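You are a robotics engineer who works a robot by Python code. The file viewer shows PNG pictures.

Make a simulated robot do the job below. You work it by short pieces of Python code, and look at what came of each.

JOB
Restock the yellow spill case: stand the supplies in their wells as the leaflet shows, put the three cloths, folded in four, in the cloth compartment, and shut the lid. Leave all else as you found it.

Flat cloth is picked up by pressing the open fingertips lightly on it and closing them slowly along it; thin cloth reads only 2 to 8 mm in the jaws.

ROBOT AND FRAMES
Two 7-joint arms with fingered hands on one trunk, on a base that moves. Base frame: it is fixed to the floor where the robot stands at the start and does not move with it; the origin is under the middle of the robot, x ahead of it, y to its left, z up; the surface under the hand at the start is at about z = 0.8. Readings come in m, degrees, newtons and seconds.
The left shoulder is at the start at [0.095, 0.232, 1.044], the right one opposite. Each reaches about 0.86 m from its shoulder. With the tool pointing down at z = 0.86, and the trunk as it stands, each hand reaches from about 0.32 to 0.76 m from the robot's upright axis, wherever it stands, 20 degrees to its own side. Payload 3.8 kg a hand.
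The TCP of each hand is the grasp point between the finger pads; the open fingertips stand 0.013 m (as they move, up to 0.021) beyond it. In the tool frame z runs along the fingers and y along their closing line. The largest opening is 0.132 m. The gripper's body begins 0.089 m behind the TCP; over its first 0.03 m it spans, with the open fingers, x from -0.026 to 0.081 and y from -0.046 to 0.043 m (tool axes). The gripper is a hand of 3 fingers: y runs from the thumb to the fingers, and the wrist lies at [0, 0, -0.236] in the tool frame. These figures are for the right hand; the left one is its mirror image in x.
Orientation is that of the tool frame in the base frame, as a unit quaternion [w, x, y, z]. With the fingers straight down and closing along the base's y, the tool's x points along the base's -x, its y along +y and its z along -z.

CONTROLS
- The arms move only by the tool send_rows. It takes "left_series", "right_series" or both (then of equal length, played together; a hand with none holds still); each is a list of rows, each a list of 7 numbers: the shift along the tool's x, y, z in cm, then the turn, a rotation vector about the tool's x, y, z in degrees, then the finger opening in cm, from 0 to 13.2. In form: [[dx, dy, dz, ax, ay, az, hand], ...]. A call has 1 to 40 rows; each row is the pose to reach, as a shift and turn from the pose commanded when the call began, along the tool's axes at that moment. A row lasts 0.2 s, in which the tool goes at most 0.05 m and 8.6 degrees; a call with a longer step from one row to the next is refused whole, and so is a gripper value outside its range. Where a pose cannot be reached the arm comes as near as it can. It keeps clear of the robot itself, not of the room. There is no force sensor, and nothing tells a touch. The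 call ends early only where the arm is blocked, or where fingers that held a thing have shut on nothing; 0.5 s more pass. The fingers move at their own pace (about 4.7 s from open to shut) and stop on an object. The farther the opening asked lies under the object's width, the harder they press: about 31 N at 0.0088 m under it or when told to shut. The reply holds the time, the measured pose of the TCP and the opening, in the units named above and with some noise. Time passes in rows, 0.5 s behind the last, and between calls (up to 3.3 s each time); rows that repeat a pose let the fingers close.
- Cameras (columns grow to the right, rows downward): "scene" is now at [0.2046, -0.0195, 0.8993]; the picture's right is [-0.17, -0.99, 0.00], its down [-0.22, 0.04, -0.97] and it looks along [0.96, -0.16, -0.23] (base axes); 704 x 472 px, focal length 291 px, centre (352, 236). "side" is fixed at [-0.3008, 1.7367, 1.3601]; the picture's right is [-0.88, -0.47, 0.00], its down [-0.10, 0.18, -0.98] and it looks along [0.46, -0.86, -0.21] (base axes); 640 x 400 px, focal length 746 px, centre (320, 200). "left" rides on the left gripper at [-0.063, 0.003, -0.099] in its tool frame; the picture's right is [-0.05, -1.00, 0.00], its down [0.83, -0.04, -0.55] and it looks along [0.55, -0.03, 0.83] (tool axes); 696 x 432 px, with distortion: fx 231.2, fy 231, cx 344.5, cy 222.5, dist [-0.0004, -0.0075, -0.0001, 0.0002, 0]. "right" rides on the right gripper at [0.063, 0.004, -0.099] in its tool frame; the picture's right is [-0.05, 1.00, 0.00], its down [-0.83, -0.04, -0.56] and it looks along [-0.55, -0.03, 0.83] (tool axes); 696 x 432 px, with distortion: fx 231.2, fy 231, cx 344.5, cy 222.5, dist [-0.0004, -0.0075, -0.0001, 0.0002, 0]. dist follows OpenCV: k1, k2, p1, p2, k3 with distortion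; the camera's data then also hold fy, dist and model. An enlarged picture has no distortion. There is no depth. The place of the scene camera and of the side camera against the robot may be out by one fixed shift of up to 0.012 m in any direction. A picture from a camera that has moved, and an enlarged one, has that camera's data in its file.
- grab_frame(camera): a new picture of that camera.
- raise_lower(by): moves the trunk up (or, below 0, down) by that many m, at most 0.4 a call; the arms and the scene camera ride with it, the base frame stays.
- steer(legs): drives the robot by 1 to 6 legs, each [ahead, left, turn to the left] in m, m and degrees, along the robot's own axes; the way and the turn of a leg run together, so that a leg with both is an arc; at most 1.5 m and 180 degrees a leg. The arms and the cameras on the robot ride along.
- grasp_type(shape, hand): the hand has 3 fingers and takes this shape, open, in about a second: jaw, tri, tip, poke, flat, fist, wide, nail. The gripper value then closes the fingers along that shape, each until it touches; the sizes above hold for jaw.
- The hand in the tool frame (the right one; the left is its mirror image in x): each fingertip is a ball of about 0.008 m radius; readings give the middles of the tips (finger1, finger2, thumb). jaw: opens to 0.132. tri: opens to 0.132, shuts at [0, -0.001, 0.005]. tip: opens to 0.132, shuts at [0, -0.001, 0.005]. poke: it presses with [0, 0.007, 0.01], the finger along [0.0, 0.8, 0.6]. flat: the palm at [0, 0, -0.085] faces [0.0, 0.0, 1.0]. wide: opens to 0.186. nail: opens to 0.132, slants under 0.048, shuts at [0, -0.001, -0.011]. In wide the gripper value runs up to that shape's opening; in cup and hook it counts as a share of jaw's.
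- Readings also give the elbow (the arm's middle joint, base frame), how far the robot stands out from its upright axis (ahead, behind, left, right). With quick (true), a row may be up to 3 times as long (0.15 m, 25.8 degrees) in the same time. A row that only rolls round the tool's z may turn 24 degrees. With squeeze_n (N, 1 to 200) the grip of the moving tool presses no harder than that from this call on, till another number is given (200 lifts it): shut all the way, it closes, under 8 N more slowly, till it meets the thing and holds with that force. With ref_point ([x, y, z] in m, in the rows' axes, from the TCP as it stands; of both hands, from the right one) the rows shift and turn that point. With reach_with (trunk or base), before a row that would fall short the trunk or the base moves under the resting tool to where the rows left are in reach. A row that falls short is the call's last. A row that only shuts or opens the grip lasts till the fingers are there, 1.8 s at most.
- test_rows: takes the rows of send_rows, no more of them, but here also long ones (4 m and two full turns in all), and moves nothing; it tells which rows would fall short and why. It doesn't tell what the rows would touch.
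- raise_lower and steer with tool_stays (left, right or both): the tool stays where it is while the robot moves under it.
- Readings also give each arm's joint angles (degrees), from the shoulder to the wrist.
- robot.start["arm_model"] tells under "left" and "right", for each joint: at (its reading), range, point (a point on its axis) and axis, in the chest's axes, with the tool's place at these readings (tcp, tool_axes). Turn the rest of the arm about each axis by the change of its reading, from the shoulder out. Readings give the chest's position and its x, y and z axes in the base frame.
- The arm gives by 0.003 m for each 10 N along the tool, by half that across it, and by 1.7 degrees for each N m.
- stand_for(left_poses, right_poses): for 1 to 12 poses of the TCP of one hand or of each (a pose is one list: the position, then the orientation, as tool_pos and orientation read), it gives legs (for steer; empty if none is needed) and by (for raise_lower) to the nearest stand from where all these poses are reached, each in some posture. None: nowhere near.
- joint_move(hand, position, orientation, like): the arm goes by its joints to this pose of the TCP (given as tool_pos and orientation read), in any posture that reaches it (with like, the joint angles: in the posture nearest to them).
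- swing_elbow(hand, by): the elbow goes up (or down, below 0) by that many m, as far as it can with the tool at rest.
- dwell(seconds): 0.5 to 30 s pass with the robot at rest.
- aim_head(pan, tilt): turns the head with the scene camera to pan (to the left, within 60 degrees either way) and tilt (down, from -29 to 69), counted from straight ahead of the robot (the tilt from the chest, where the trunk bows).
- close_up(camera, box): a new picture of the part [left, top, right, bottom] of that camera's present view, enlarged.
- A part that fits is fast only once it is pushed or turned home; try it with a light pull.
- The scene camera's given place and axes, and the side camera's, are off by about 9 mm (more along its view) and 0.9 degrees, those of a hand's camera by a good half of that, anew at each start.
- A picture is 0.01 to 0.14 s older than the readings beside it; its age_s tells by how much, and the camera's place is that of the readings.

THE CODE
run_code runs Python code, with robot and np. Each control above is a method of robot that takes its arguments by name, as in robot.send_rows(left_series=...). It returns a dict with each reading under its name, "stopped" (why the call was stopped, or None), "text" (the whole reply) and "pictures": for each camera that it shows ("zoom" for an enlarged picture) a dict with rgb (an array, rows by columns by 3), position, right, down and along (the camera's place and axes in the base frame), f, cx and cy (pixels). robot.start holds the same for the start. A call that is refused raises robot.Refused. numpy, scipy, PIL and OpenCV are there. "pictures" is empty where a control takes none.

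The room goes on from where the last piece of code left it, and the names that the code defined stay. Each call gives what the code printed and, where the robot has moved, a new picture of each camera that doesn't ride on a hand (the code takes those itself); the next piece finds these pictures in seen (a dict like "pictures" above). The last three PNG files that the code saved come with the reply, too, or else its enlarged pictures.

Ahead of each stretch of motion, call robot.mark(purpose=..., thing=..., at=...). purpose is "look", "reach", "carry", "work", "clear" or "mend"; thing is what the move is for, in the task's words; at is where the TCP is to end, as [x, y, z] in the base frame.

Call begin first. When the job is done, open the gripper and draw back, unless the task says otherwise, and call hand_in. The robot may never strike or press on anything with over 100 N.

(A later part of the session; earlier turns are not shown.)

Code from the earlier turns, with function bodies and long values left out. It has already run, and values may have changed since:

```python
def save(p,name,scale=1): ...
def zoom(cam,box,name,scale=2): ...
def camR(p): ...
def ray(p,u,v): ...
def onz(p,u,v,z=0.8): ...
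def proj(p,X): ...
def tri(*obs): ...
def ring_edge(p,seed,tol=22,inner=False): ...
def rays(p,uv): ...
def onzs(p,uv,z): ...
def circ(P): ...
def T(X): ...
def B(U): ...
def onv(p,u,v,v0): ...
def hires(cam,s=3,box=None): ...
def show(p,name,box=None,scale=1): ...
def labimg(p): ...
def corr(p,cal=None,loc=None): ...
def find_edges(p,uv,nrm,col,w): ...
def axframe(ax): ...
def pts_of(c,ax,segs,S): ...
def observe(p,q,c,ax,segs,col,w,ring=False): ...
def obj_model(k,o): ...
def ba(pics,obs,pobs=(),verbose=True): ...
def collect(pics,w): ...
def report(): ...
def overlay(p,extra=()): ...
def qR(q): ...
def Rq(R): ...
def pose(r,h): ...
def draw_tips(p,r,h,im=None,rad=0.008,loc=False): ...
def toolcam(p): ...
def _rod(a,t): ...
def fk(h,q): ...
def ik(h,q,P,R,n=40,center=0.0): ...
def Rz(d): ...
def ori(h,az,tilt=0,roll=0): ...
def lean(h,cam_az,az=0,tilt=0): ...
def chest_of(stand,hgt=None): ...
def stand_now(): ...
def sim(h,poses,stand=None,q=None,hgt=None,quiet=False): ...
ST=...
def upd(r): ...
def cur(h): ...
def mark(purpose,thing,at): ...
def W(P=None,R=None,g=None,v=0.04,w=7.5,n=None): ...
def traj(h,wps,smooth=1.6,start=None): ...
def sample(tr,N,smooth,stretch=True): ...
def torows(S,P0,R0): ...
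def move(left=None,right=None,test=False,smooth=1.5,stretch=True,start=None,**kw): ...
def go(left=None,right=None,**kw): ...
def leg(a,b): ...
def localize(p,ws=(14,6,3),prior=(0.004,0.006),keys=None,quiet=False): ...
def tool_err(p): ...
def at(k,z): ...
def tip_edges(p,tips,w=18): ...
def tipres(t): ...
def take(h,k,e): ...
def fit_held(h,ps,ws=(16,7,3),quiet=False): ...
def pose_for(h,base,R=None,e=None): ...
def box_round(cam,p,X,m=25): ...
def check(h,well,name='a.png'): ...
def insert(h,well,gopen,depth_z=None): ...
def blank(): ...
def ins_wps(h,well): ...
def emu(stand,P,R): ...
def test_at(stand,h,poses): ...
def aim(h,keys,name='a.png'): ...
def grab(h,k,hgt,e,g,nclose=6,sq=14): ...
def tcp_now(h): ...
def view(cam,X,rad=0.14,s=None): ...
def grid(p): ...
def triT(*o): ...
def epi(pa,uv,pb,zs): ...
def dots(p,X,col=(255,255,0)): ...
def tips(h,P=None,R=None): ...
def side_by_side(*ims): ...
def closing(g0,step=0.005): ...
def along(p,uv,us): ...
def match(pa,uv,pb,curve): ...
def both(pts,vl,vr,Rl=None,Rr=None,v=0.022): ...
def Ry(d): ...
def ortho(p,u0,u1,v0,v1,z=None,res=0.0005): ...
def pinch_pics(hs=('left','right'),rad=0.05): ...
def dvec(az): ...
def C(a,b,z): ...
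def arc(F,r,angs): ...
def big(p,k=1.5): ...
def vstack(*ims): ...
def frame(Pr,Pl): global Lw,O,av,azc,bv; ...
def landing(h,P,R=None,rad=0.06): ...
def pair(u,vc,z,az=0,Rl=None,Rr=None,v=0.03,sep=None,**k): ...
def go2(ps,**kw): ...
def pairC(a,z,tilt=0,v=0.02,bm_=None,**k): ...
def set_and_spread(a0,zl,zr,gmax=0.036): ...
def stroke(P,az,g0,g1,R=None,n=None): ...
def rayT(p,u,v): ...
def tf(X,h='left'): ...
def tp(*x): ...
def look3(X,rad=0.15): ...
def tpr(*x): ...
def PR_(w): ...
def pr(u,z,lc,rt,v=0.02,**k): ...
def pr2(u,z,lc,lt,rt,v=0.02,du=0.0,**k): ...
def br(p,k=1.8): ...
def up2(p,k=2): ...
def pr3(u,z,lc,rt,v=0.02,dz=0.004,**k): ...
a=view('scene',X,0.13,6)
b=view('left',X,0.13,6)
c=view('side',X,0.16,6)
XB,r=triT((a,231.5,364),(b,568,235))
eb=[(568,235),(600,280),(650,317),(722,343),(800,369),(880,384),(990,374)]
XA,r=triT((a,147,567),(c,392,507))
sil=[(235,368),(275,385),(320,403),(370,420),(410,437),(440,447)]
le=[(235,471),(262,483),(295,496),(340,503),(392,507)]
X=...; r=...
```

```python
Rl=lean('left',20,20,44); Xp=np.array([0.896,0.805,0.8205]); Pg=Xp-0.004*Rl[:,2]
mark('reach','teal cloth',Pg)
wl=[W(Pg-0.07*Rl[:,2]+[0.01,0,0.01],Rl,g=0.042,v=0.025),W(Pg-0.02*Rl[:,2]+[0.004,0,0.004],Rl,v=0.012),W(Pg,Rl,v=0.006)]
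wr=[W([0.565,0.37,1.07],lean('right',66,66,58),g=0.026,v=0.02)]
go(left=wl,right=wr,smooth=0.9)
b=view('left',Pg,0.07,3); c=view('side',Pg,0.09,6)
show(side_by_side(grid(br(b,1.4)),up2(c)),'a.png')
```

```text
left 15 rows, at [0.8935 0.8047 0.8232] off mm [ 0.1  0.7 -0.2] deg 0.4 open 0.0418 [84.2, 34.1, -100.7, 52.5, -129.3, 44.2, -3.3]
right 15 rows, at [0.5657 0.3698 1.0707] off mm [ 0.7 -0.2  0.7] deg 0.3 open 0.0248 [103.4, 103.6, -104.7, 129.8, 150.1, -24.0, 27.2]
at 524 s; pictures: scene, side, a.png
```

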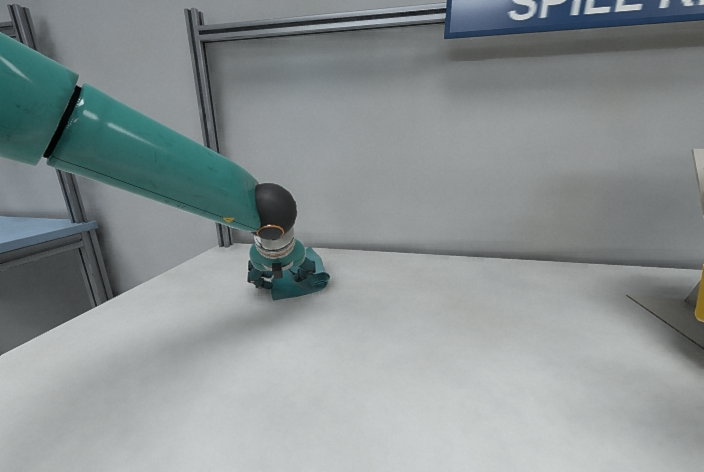

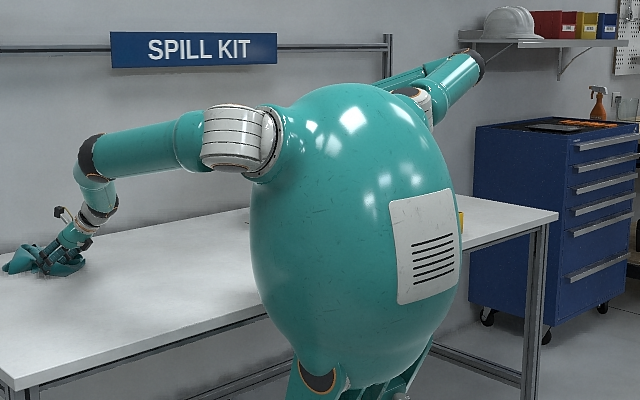

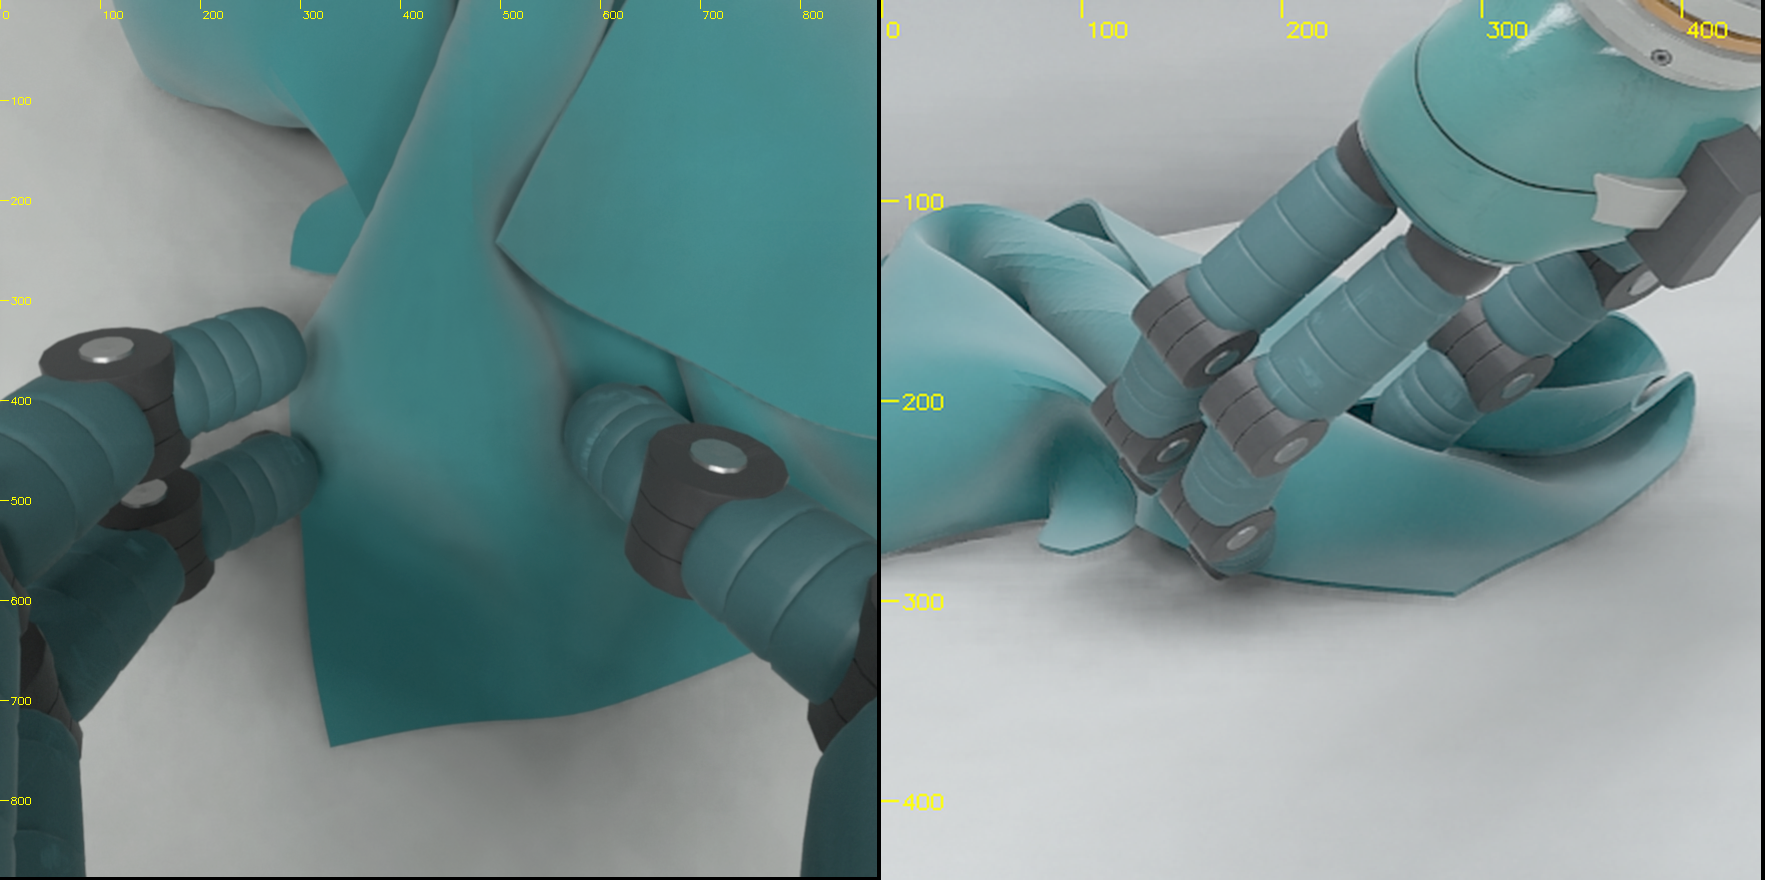

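```python
mark('work','teal cloth',Pg)
go(left=closing(0.042,0.006),squeeze_n=25,smooth=0.3); print(ST['left_fingertips'])
b=view('left',Pg,0.07,3); c=view('side',Pg,0.09,6)
show(side_by_side(grid(br(b,1.4)),up2(c)),'a.png')
```

```text
left 10 rows, at [0.8933 0.8045 0.8231] off mm [-0.2 -0.3 -0.1] deg 0.0 open 0.0071 [84.2, 34.1, -100.7, 52.5, -129.4, 44.2, -3.3]
[[-0.0114, 0.0072, 0.0038], [0.0125, 0.008, 0.0041], [-0.0004, -0.0057, 0.0015]]
at 526 s; pictures: scene, side, a.png
```

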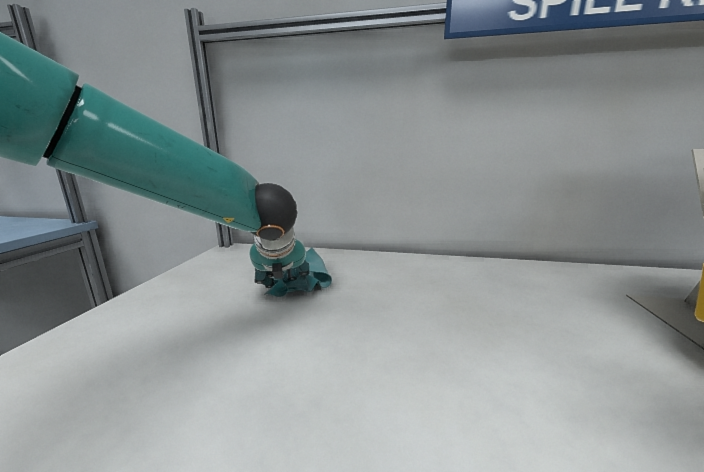

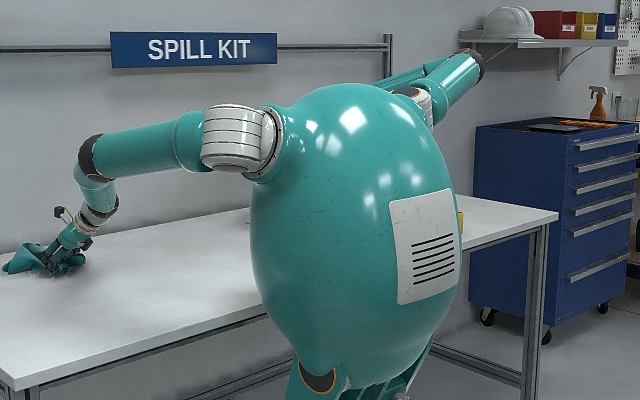

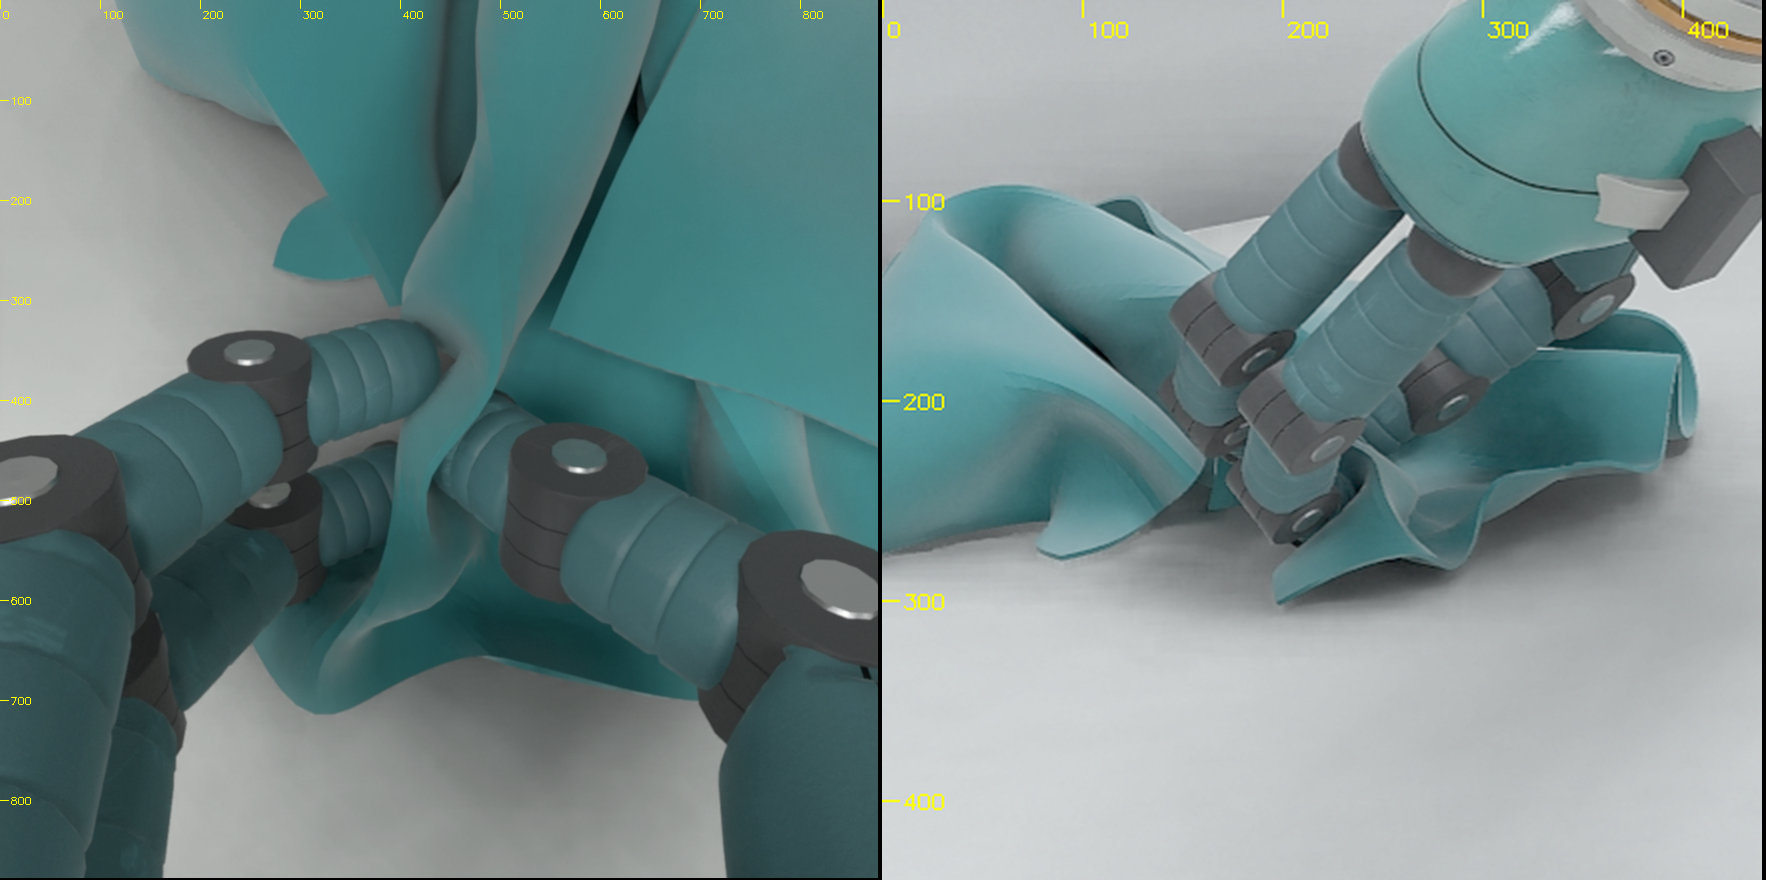

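```python
Ph=np.array([0.66,0.61,1.215])
mark('carry','teal cloth',Ph)
wl=[W([0.885,0.80,0.87],lean('left',20,20,43),v=0.018),W([0.83,0.77,1.03],lean('left',28,15,36),v=0.035),W([0.73,0.68,1.19],lean('left',45,10,24),v=0.035),W(Ph,lean('left',60,10,18),v=0.02)]
go(left=wl)
upd(robot.aim_head(pan=3,tilt=2))
a=view('scene',[0.66,0.61,1.06],0.2); b=corr(hires('right',1.8,[120,0,600,300])); c=view('side',[0.66,0.61,1.05],0.2)
show(side_by_side(grid(br(a,1.4)),grid(br(b,1.4))),'a.png'); show(grid(br(c,1.4)),'b.png')
```

```text
left 21 rows, at [0.6601 0.6108 1.2158] off mm [0.1 0.8 0.8] deg 0.3 open 0.0051 [126.2, 46.1, -80.2, 85.1, -76.0, 94.3, 35.8]
at 533 s; pictures: scene, side, a.png, b.png
```

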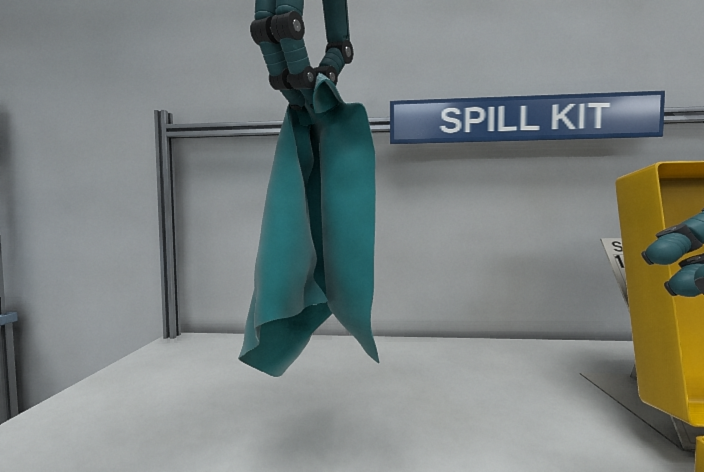

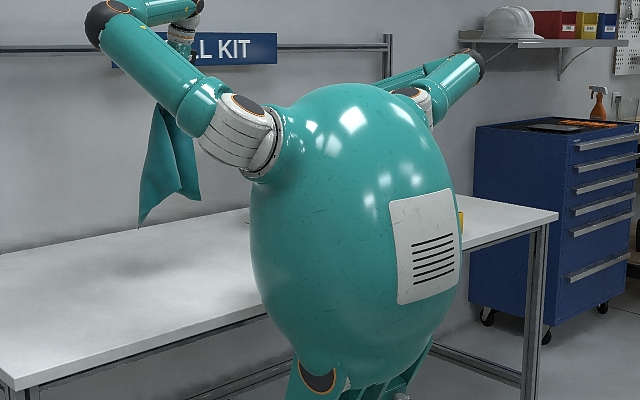

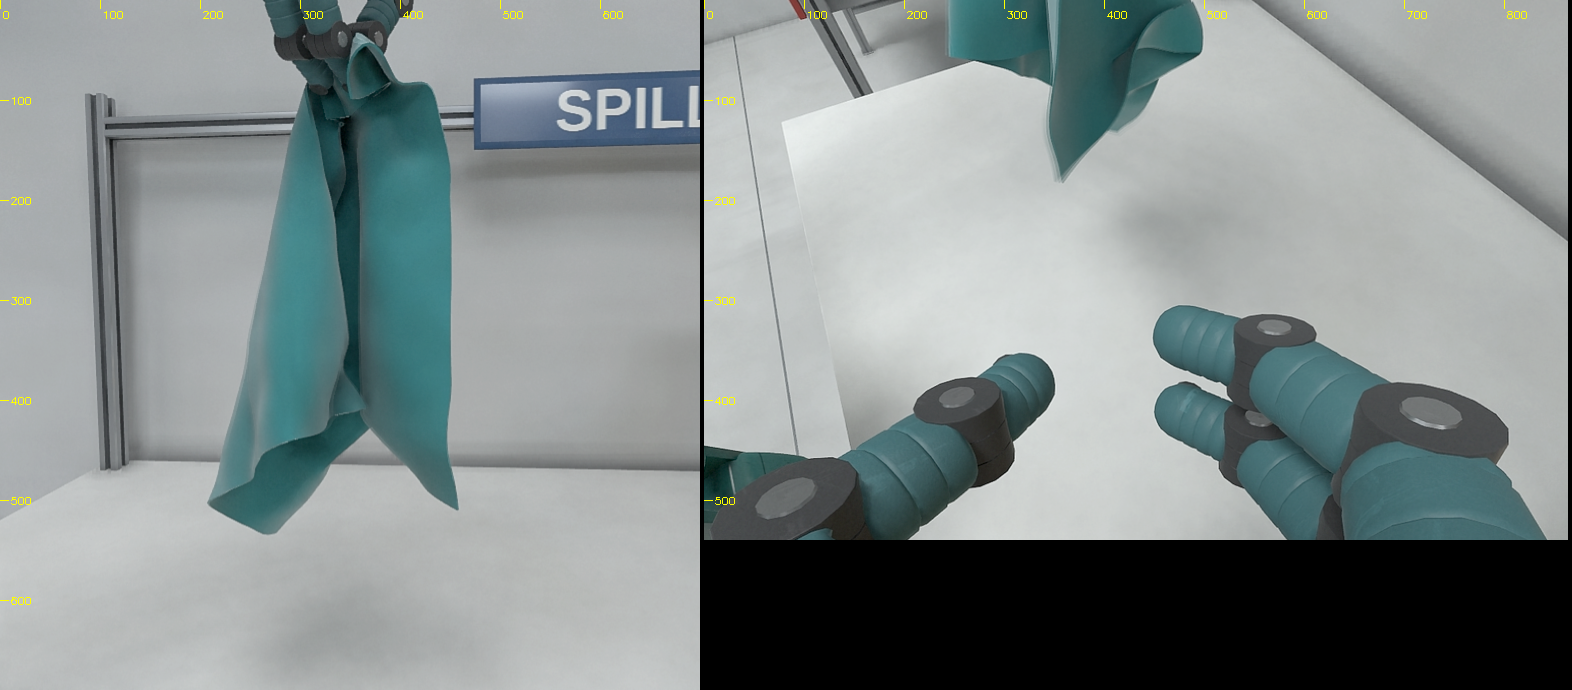

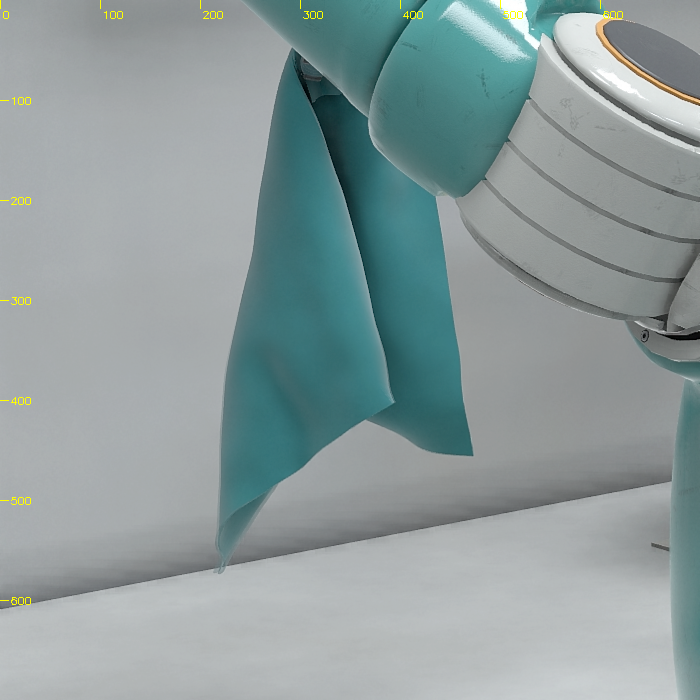

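```python
X=[0.63,0.54,0.98]
a=view('scene',X,0.07); b=view('right',X,0.08,4); c=view('side',X,0.07,6)
show(side_by_side(grid(br(a,1.4)),grid(br(b,1.4))),'a.png'); show(grid(br(c,1.4)),'b.png')
```

```text
at 536 s; pictures: a.png, b.png
```

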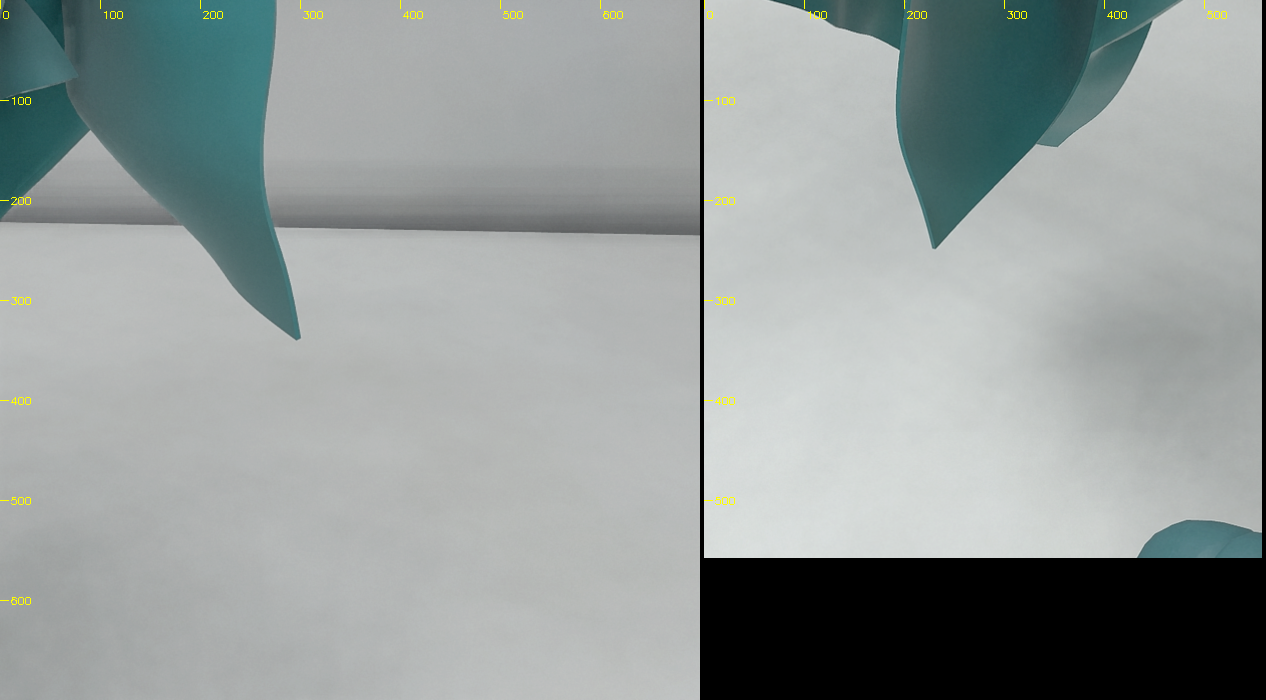

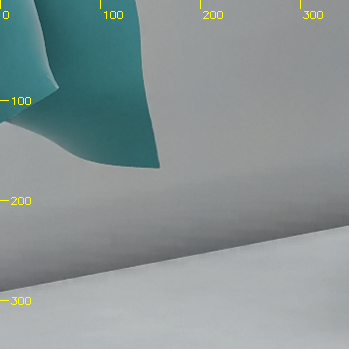

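```python
X3,r=triT((a,298,339),(b,230,249),(c,160,168)); print(X3.round(4),np.round(r,4))
hb=[(230,249),(280,198),(335,140),(375,85)]
for uv in [(240,293),(190,228),(120,162)]:
    X,r=match(a,uv,b,hb); print('hem',X.round(4),np.round(r,4))
for uv in [(285,270),(263,170),(273,40)]:
    X,r=match(a,uv,b,[(230,249),(212,190),(194,125),(198,50),(203,0)]); print('edge',X.round(4),np.round(r,4))
```

```text
[0.6213 0.5516 0.9858] [0.001  0.001  0.0012]
hem [0.6407 0.562  0.9865] [0.0001 0.0001]
hem [0.6654 0.5734 0.9902] [0. 0.]
hem [0.687  0.5901 0.9945] [0.0037 0.0037]
edge [0.6189 0.5532 1.0009] [0.0002 0.0002]
edge [0.6186 0.5574 1.0206] [0.0002 0.0002]
edge [0.624  0.5552 1.044 ] [0. 0.]
at 536 s; pictures: none, as the robot has not moved
```

```python
Ph=np.array([0.685,0.61,1.215]); rot=18
c3e=Ph+Rz(rot)@(X3-cur('left')[0]); print(c3e)
Rr=lean('right',50,50,76); Ppre=c3e+[0,0,0.014]-0.055*Rr[:,2]
mark('reach','teal cloth corner',c3e)
wl=[W(Ph,lean('left',60+rot,10+rot,18),n=9),W(n=3)]
wr=[W([0.595,0.43,1.04],lean('right',56,56,66),g=0.026,n=5),W(Ppre,Rr,g=0.026,n=7)]
go(left=wl,right=wr)
a=view('scene',c3e,0.05); b=view('right',c3e,0.05,4)
show(side_by_side(grid(br(a,1.4)),grid(br(b,1.4))),'a.png')
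```

```text
[0.6661 0.5413 0.9852]
left 14 rows, at [0.6847 0.6094 1.2146] off mm [-0.3 -0.6 -0.4] deg 0.5 open 0.0051 [127.6, 39.2, -84.0, 73.3, -76.3, 98.5, 47.7]
right 14 rows, at [0.6318 0.5012 1.0132] off mm [0.  0.8 0.7] deg 0.2 open 0.0248 [89.6, 71.6, -105.4, 130.4, 140.6, 32.1, 35.6]
at 540 s; pictures: scene, side, a.png
```

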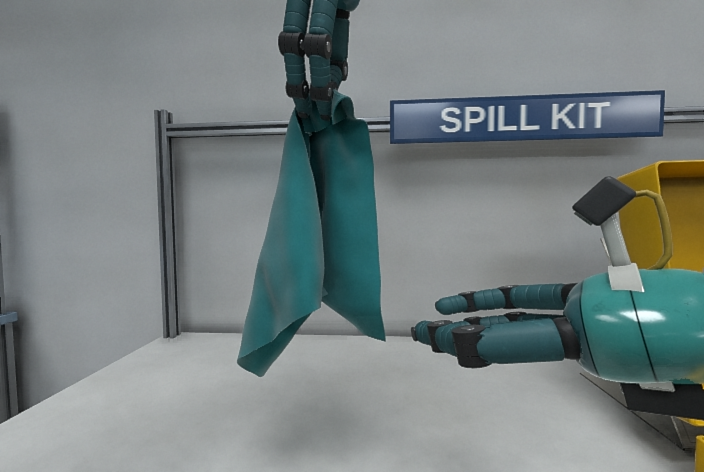

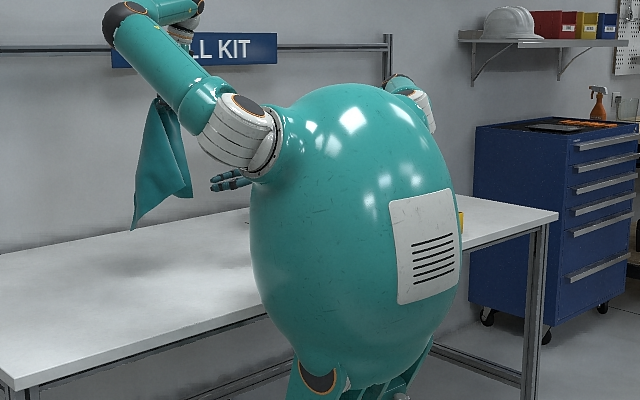

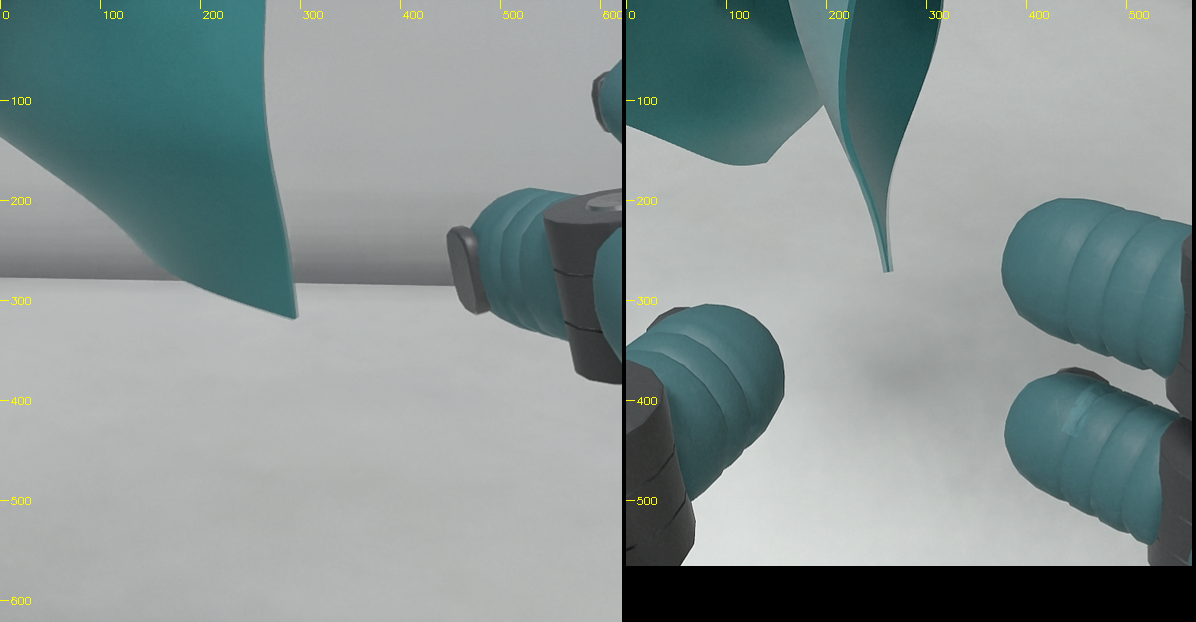

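```python
X3,r=triT((a,296,319),(b,261,272)); tt=tf(X3,'right'); print(X3.round(4),np.round(r,4),tt.round(4))
for uv in [(240,195),(216,110)]:
    X,r=match(b,uv,a,[(296,319),(285,240),(267,130),(264,0)]); print('edge',np.round(r,4),tf(X,'right').round(4))
for uv in [(200,289),(140,248)]:
    X,r=match(a,uv,b,[(263,272),(264,195),(285,125),(312,50)]); print('hem',np.round(r,4),tf(X,'right').round(4))
```

```text
[0.6637 0.5444 0.9859] [0.001 0.001] [-0.0137 -0.0032  0.0586]
edge [0. 0.] [ 0.0031 -0.0056  0.055 ]
edge [0.0001 0.0001] [ 0.0179 -0.0081  0.0521]
hem [0.0002 0.0002] [-0.0106 -0.0027  0.0777]
hem [0.0001 0.0001] [-0.0043 -0.0003  0.0922]
at 540 s; pictures: none, as the robot has not moved
```

```python
Pr,Rr0=cur('right'); b1=b
mark('reach','teal cloth corner',tpr(0.004,-0.004,0.069))
go(right=[W(tpr(0.004,-0.004,0.036),Rr0,v=0.013),W(tpr(0.004,-0.004,0.069),Rr0,v=0.009)],smooth=0.7)
b=view('right',cur('right')[0],0.045,4); a=view('scene',cur('right')[0],0.045)
show(side_by_side(grid(br(b,1.4)),grid(br(a,1.4))),'a.png')
```

```text
right 8 rows, at [0.6718 0.5566 1.0011] off mm [-0.4  0.6  0.6] deg 0.2 open 0.0248 [91.2, 59.1, -104.0, 120.0, 146.5, 33.4, 34.6]
at 542 s; pictures: scene, side, a.png
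```

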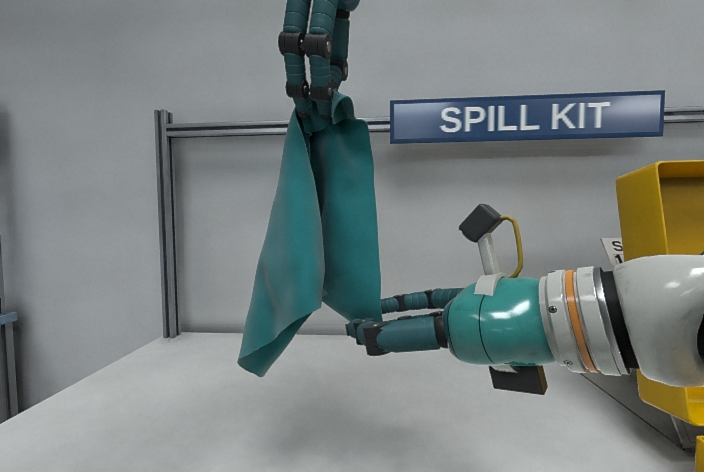

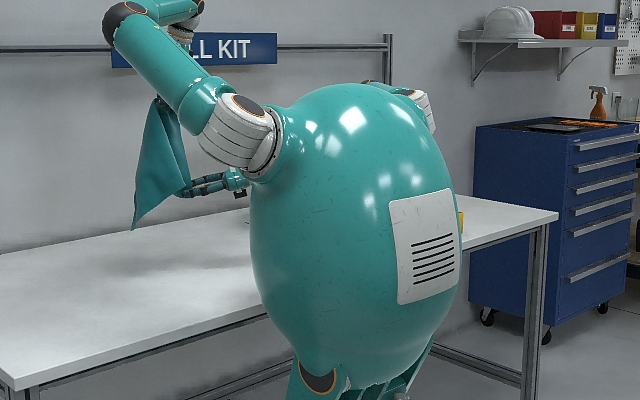

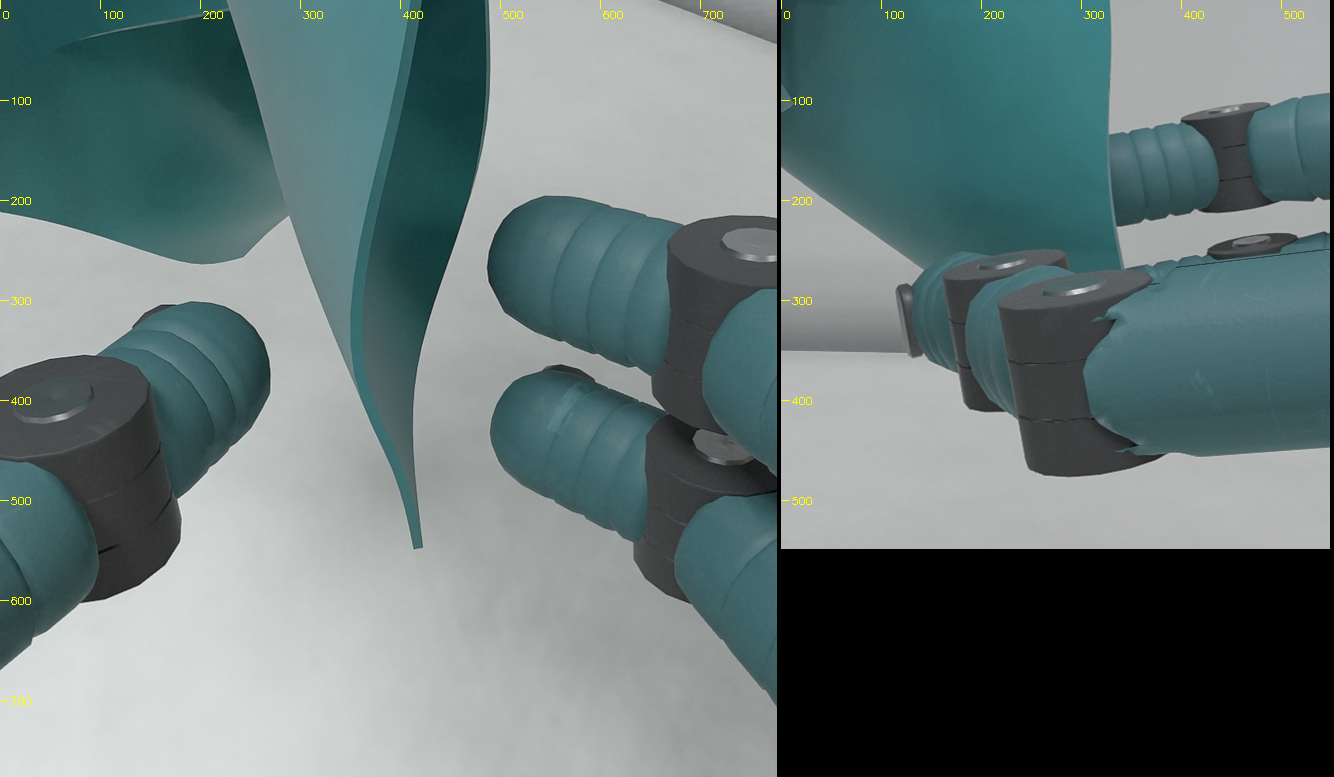

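```python
Pr,Rr0=cur('right')
go(right=[W(tpr(0,0,0.003),Rr0,n=1),W(g=0.012,n=1),W(g=0.0,n=3)],squeeze_n=25,smooth=0.4); print(ST['right_fingertips'])
b0=view('right',cur('right')[0],0.04,3)
mark('work','teal cloth',[0.62,0.47,1.245])
wr=[W([0.65,0.49,1.08],lean('right',60,58,56),n=6),W([0.63,0.455,1.17],lean('right',72,62,38),n=6),W([0.62,0.47,1.24],lean('right',82,62,25),n=6)]
wl=[W([0.68,0.64,1.215],lean('left',66,0,20),n=6),W([0.67,0.655,1.18],lean('left',50,330,24),n=6),W([0.655,0.64,1.12],lean('left',30,305,32),n=6)]
go(left=wl,right=wr)
a=view('scene',[0.63,0.55,1.08],0.2)
show(side_by_side(grid(br(a,1.4)),br(b0,1.4)['rgb']),'a.png')
```

```text
right 6 rows, at [0.6737 0.5582 1.0006] off mm [ 0.  -0.6  0.2] deg 0.0 open 0.0 [91.2, 58.6, -104.0, 119.5, 146.6, 33.4, 34.6]
[[0.0123, 0.0044, 0.0059], [-0.0121, 0.0027, 0.0058], [0.0001, -0.0044, 0.0053]]
left 20 rows, at [0.6557 0.64   1.1201] off mm [0.7 0.  0.1] deg 0.3 open 0.0048 [102.6, 68.2, -72.9, 108.7, -77.4, 61.9, 4.9]
right 20 rows, at [0.6194 0.4689 1.2396] off mm [-0.6 -1.1 -0.4] deg 0.1 open 0.0 [145.0, 65.2, -110.4, 96.4, 138.9, -65.4, 56.9]
at 549 s; pictures: scene, side, a.png
```

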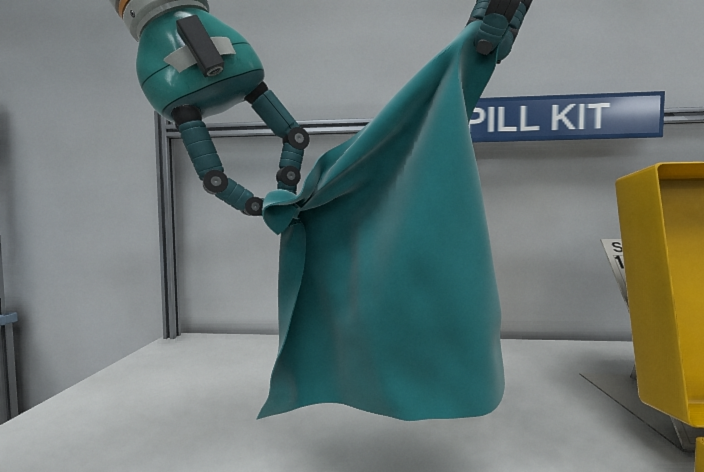

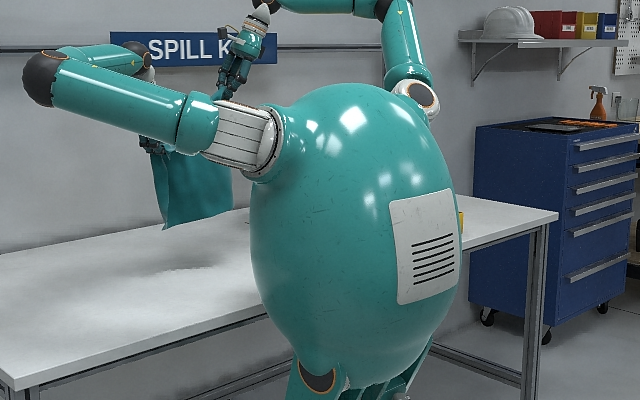

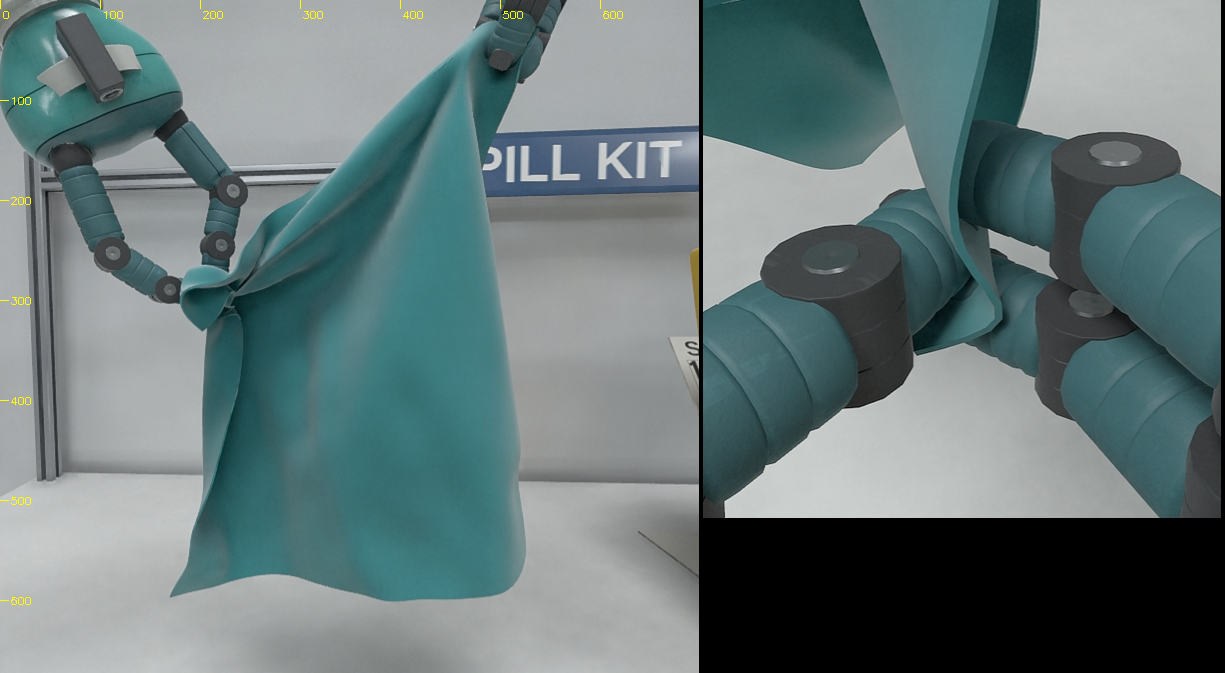

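```python
import inspect
print(cur('left'),cur('right'))
ps=robot.grab_frame(camera='scene')['pictures']['scene']
pd=robot.grab_frame(camera='side')['pictures']['side']
from PIL import Image
Image.fromarray(ps['rgb']).resize((1408,944)).save('a.png')
Image.fromarray(pd['rgb']).resize((1280,800)).save('b.png')
```

```text
(array([0.6557, 0.64  , 1.1201]), array([[-0.8573, -0.4119,  0.3089],
       [-0.5123,  0.7416, -0.4331],
       [-0.0506, -0.5296, -0.8468]])) (array([0.6194, 0.4689, 1.2396]), array([[ 0.0982,  0.9751,  0.199 ],
       [ 0.9131, -0.1677,  0.3716],
       [ 0.3957,  0.1452, -0.9068]]))
at 553 s; pictures: a.png, b.png
```

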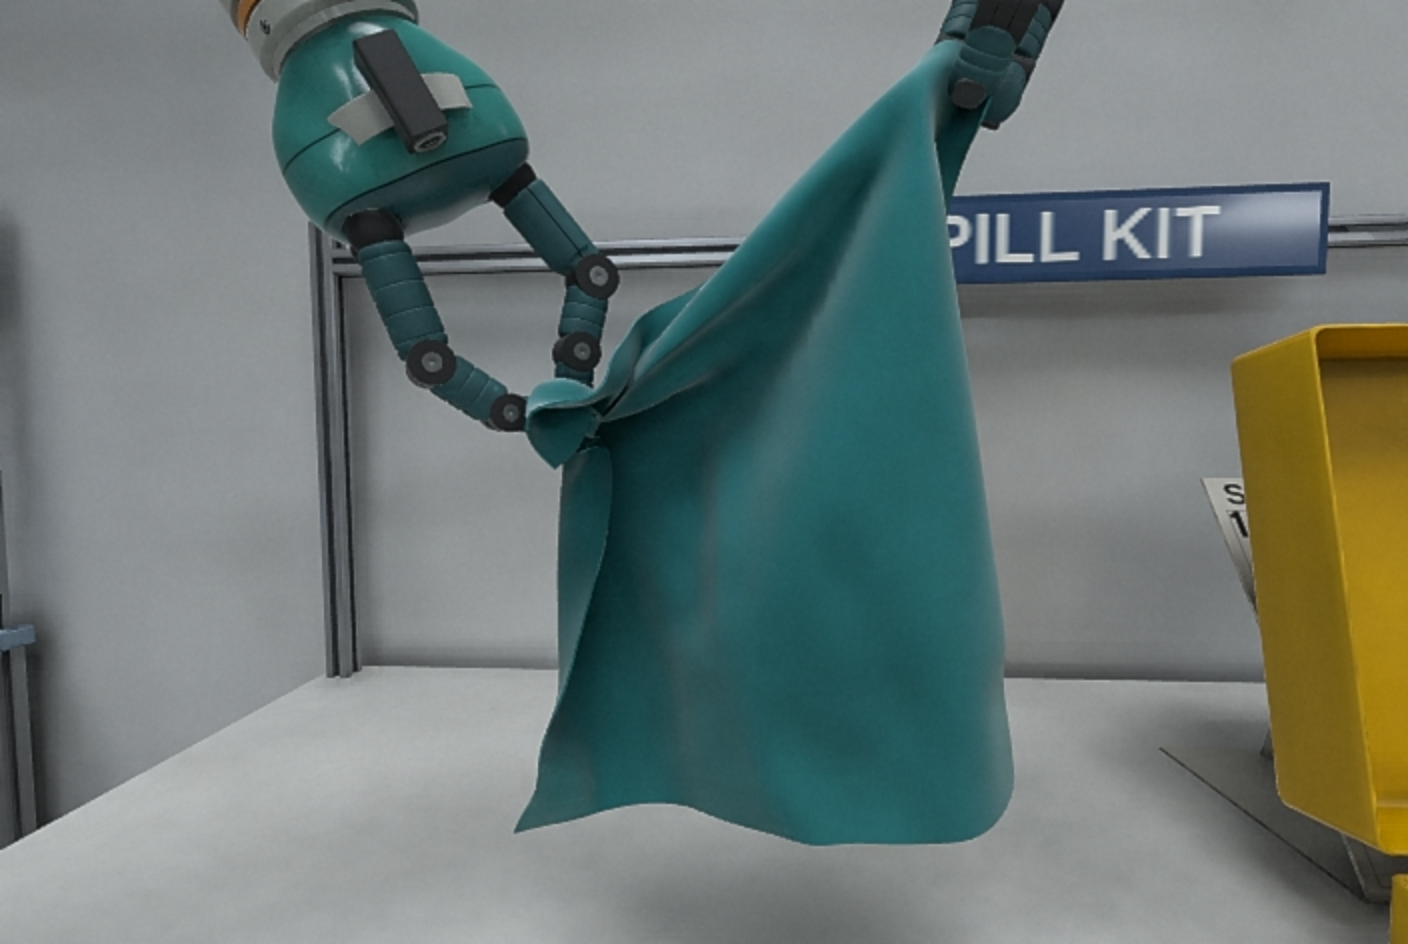

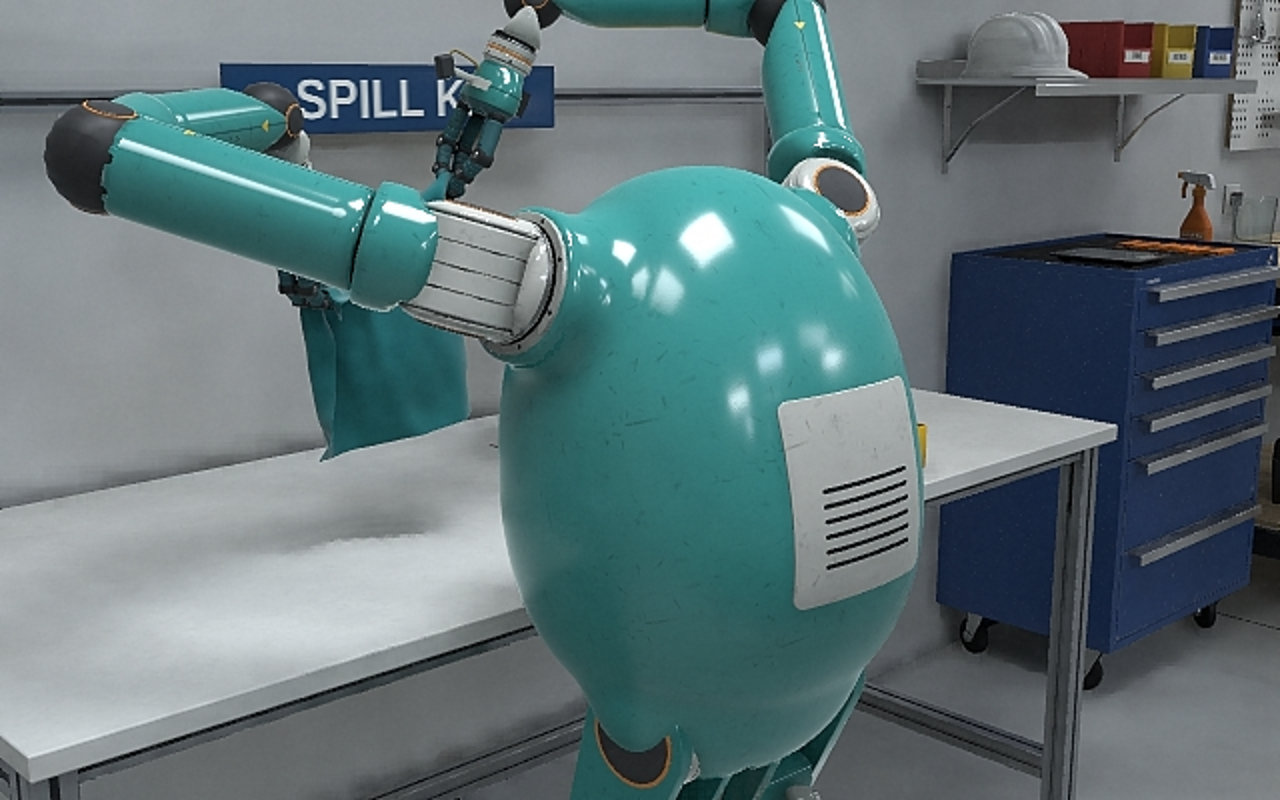

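```python
Pl,Rl_=cur('left'); Pr,Rr0=cur('right')
L=[W(g=0.034,n=1),W(tp(0.0,-0.005,-0.035)+np.array([0,0.02,0]),Rl_,g=0.034,v=0.025),W([0.60,0.74,1.05],lean('left',286,286,60),g=0.026)]
print(sim('left',[PR_(w) for w in L[1:]]))
try:
    print(move(left=L,test=True))
except Exception as e: print('err',e)
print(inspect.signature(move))
```

```text
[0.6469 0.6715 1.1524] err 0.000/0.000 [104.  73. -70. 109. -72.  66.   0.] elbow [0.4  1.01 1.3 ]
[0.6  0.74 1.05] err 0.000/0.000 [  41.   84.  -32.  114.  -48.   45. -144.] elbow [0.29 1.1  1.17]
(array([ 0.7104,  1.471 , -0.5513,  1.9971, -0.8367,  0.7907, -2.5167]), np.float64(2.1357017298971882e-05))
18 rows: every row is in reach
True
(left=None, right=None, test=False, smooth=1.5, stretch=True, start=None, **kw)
at 553 s; pictures: scene, side
```

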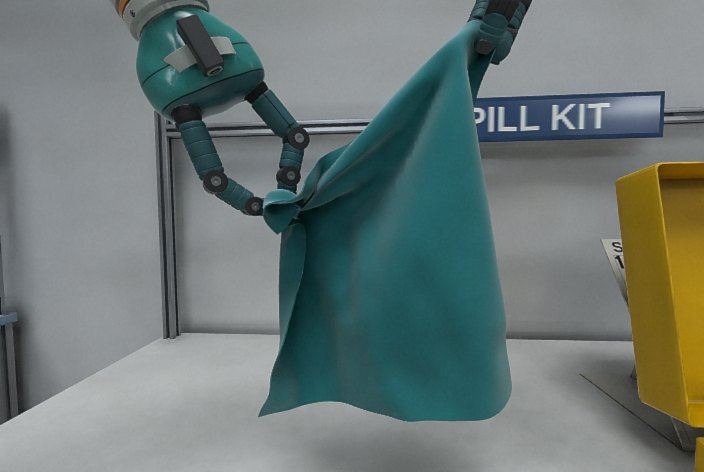

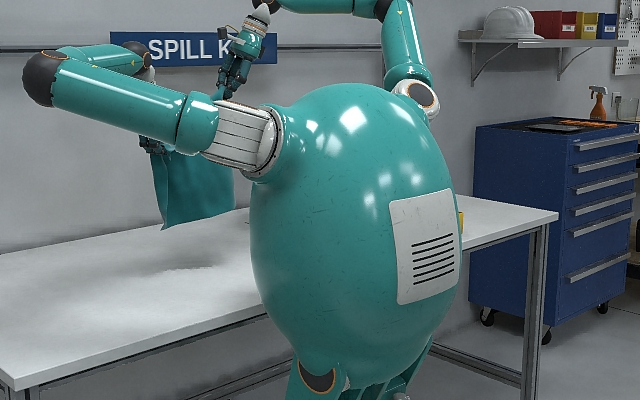

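```python
L=[W(g=0.034,n=1),W(tp(0.0,-0.005,-0.035)+np.array([0,0.02,0]),Rl_,g=0.034,v=0.025),W([0.60,0.72,1.03],lean('left',286,286,68),g=0.026)]
Rr=[W(n=3),W([0.62,0.50,1.255],lean('right',82,62,20),v=0.012)]
print(move(left=L,right=Rr,test=True))
mark('reach','second corner of the teal cloth',[0.60,0.72,1.03])
r=go(left=L,right=Rr)
upd(robot.aim_head(pan=0,tilt=12))
X=np.array([0.62,0.52,1.05])
a=view('scene',X,0.24); b=view('left',X,0.24,1.6); c=view('side',X,0.24)
show(side_by_side(grid(br(a)),grid(br(c))),'a.png'); show(grid(br(b)),'b.png')
print(cur('left')[0],cur('right')[0])
```

```text
19 rows: every row is in reach
True
left 19 rows, at [0.5991 0.7202 1.0299] off mm [-0.9  0.2 -0.1] deg 0.2 open 0.0258 [38.8, 82.6, -37.1, 114.8, -37.3, 36.8, -158.6]
right 19 rows, at [0.62   0.501  1.2548] off mm [ 0.   1.  -0.2] deg 0.3 open 0.0 [146.1, 57.0, -108.6, 88.4, 140.7, -71.9, 58.8]
[0.5995 0.7203 1.03  ] [0.6202 0.5009 1.2546]
at 560 s; pictures: scene, side, a.png, b.png
```

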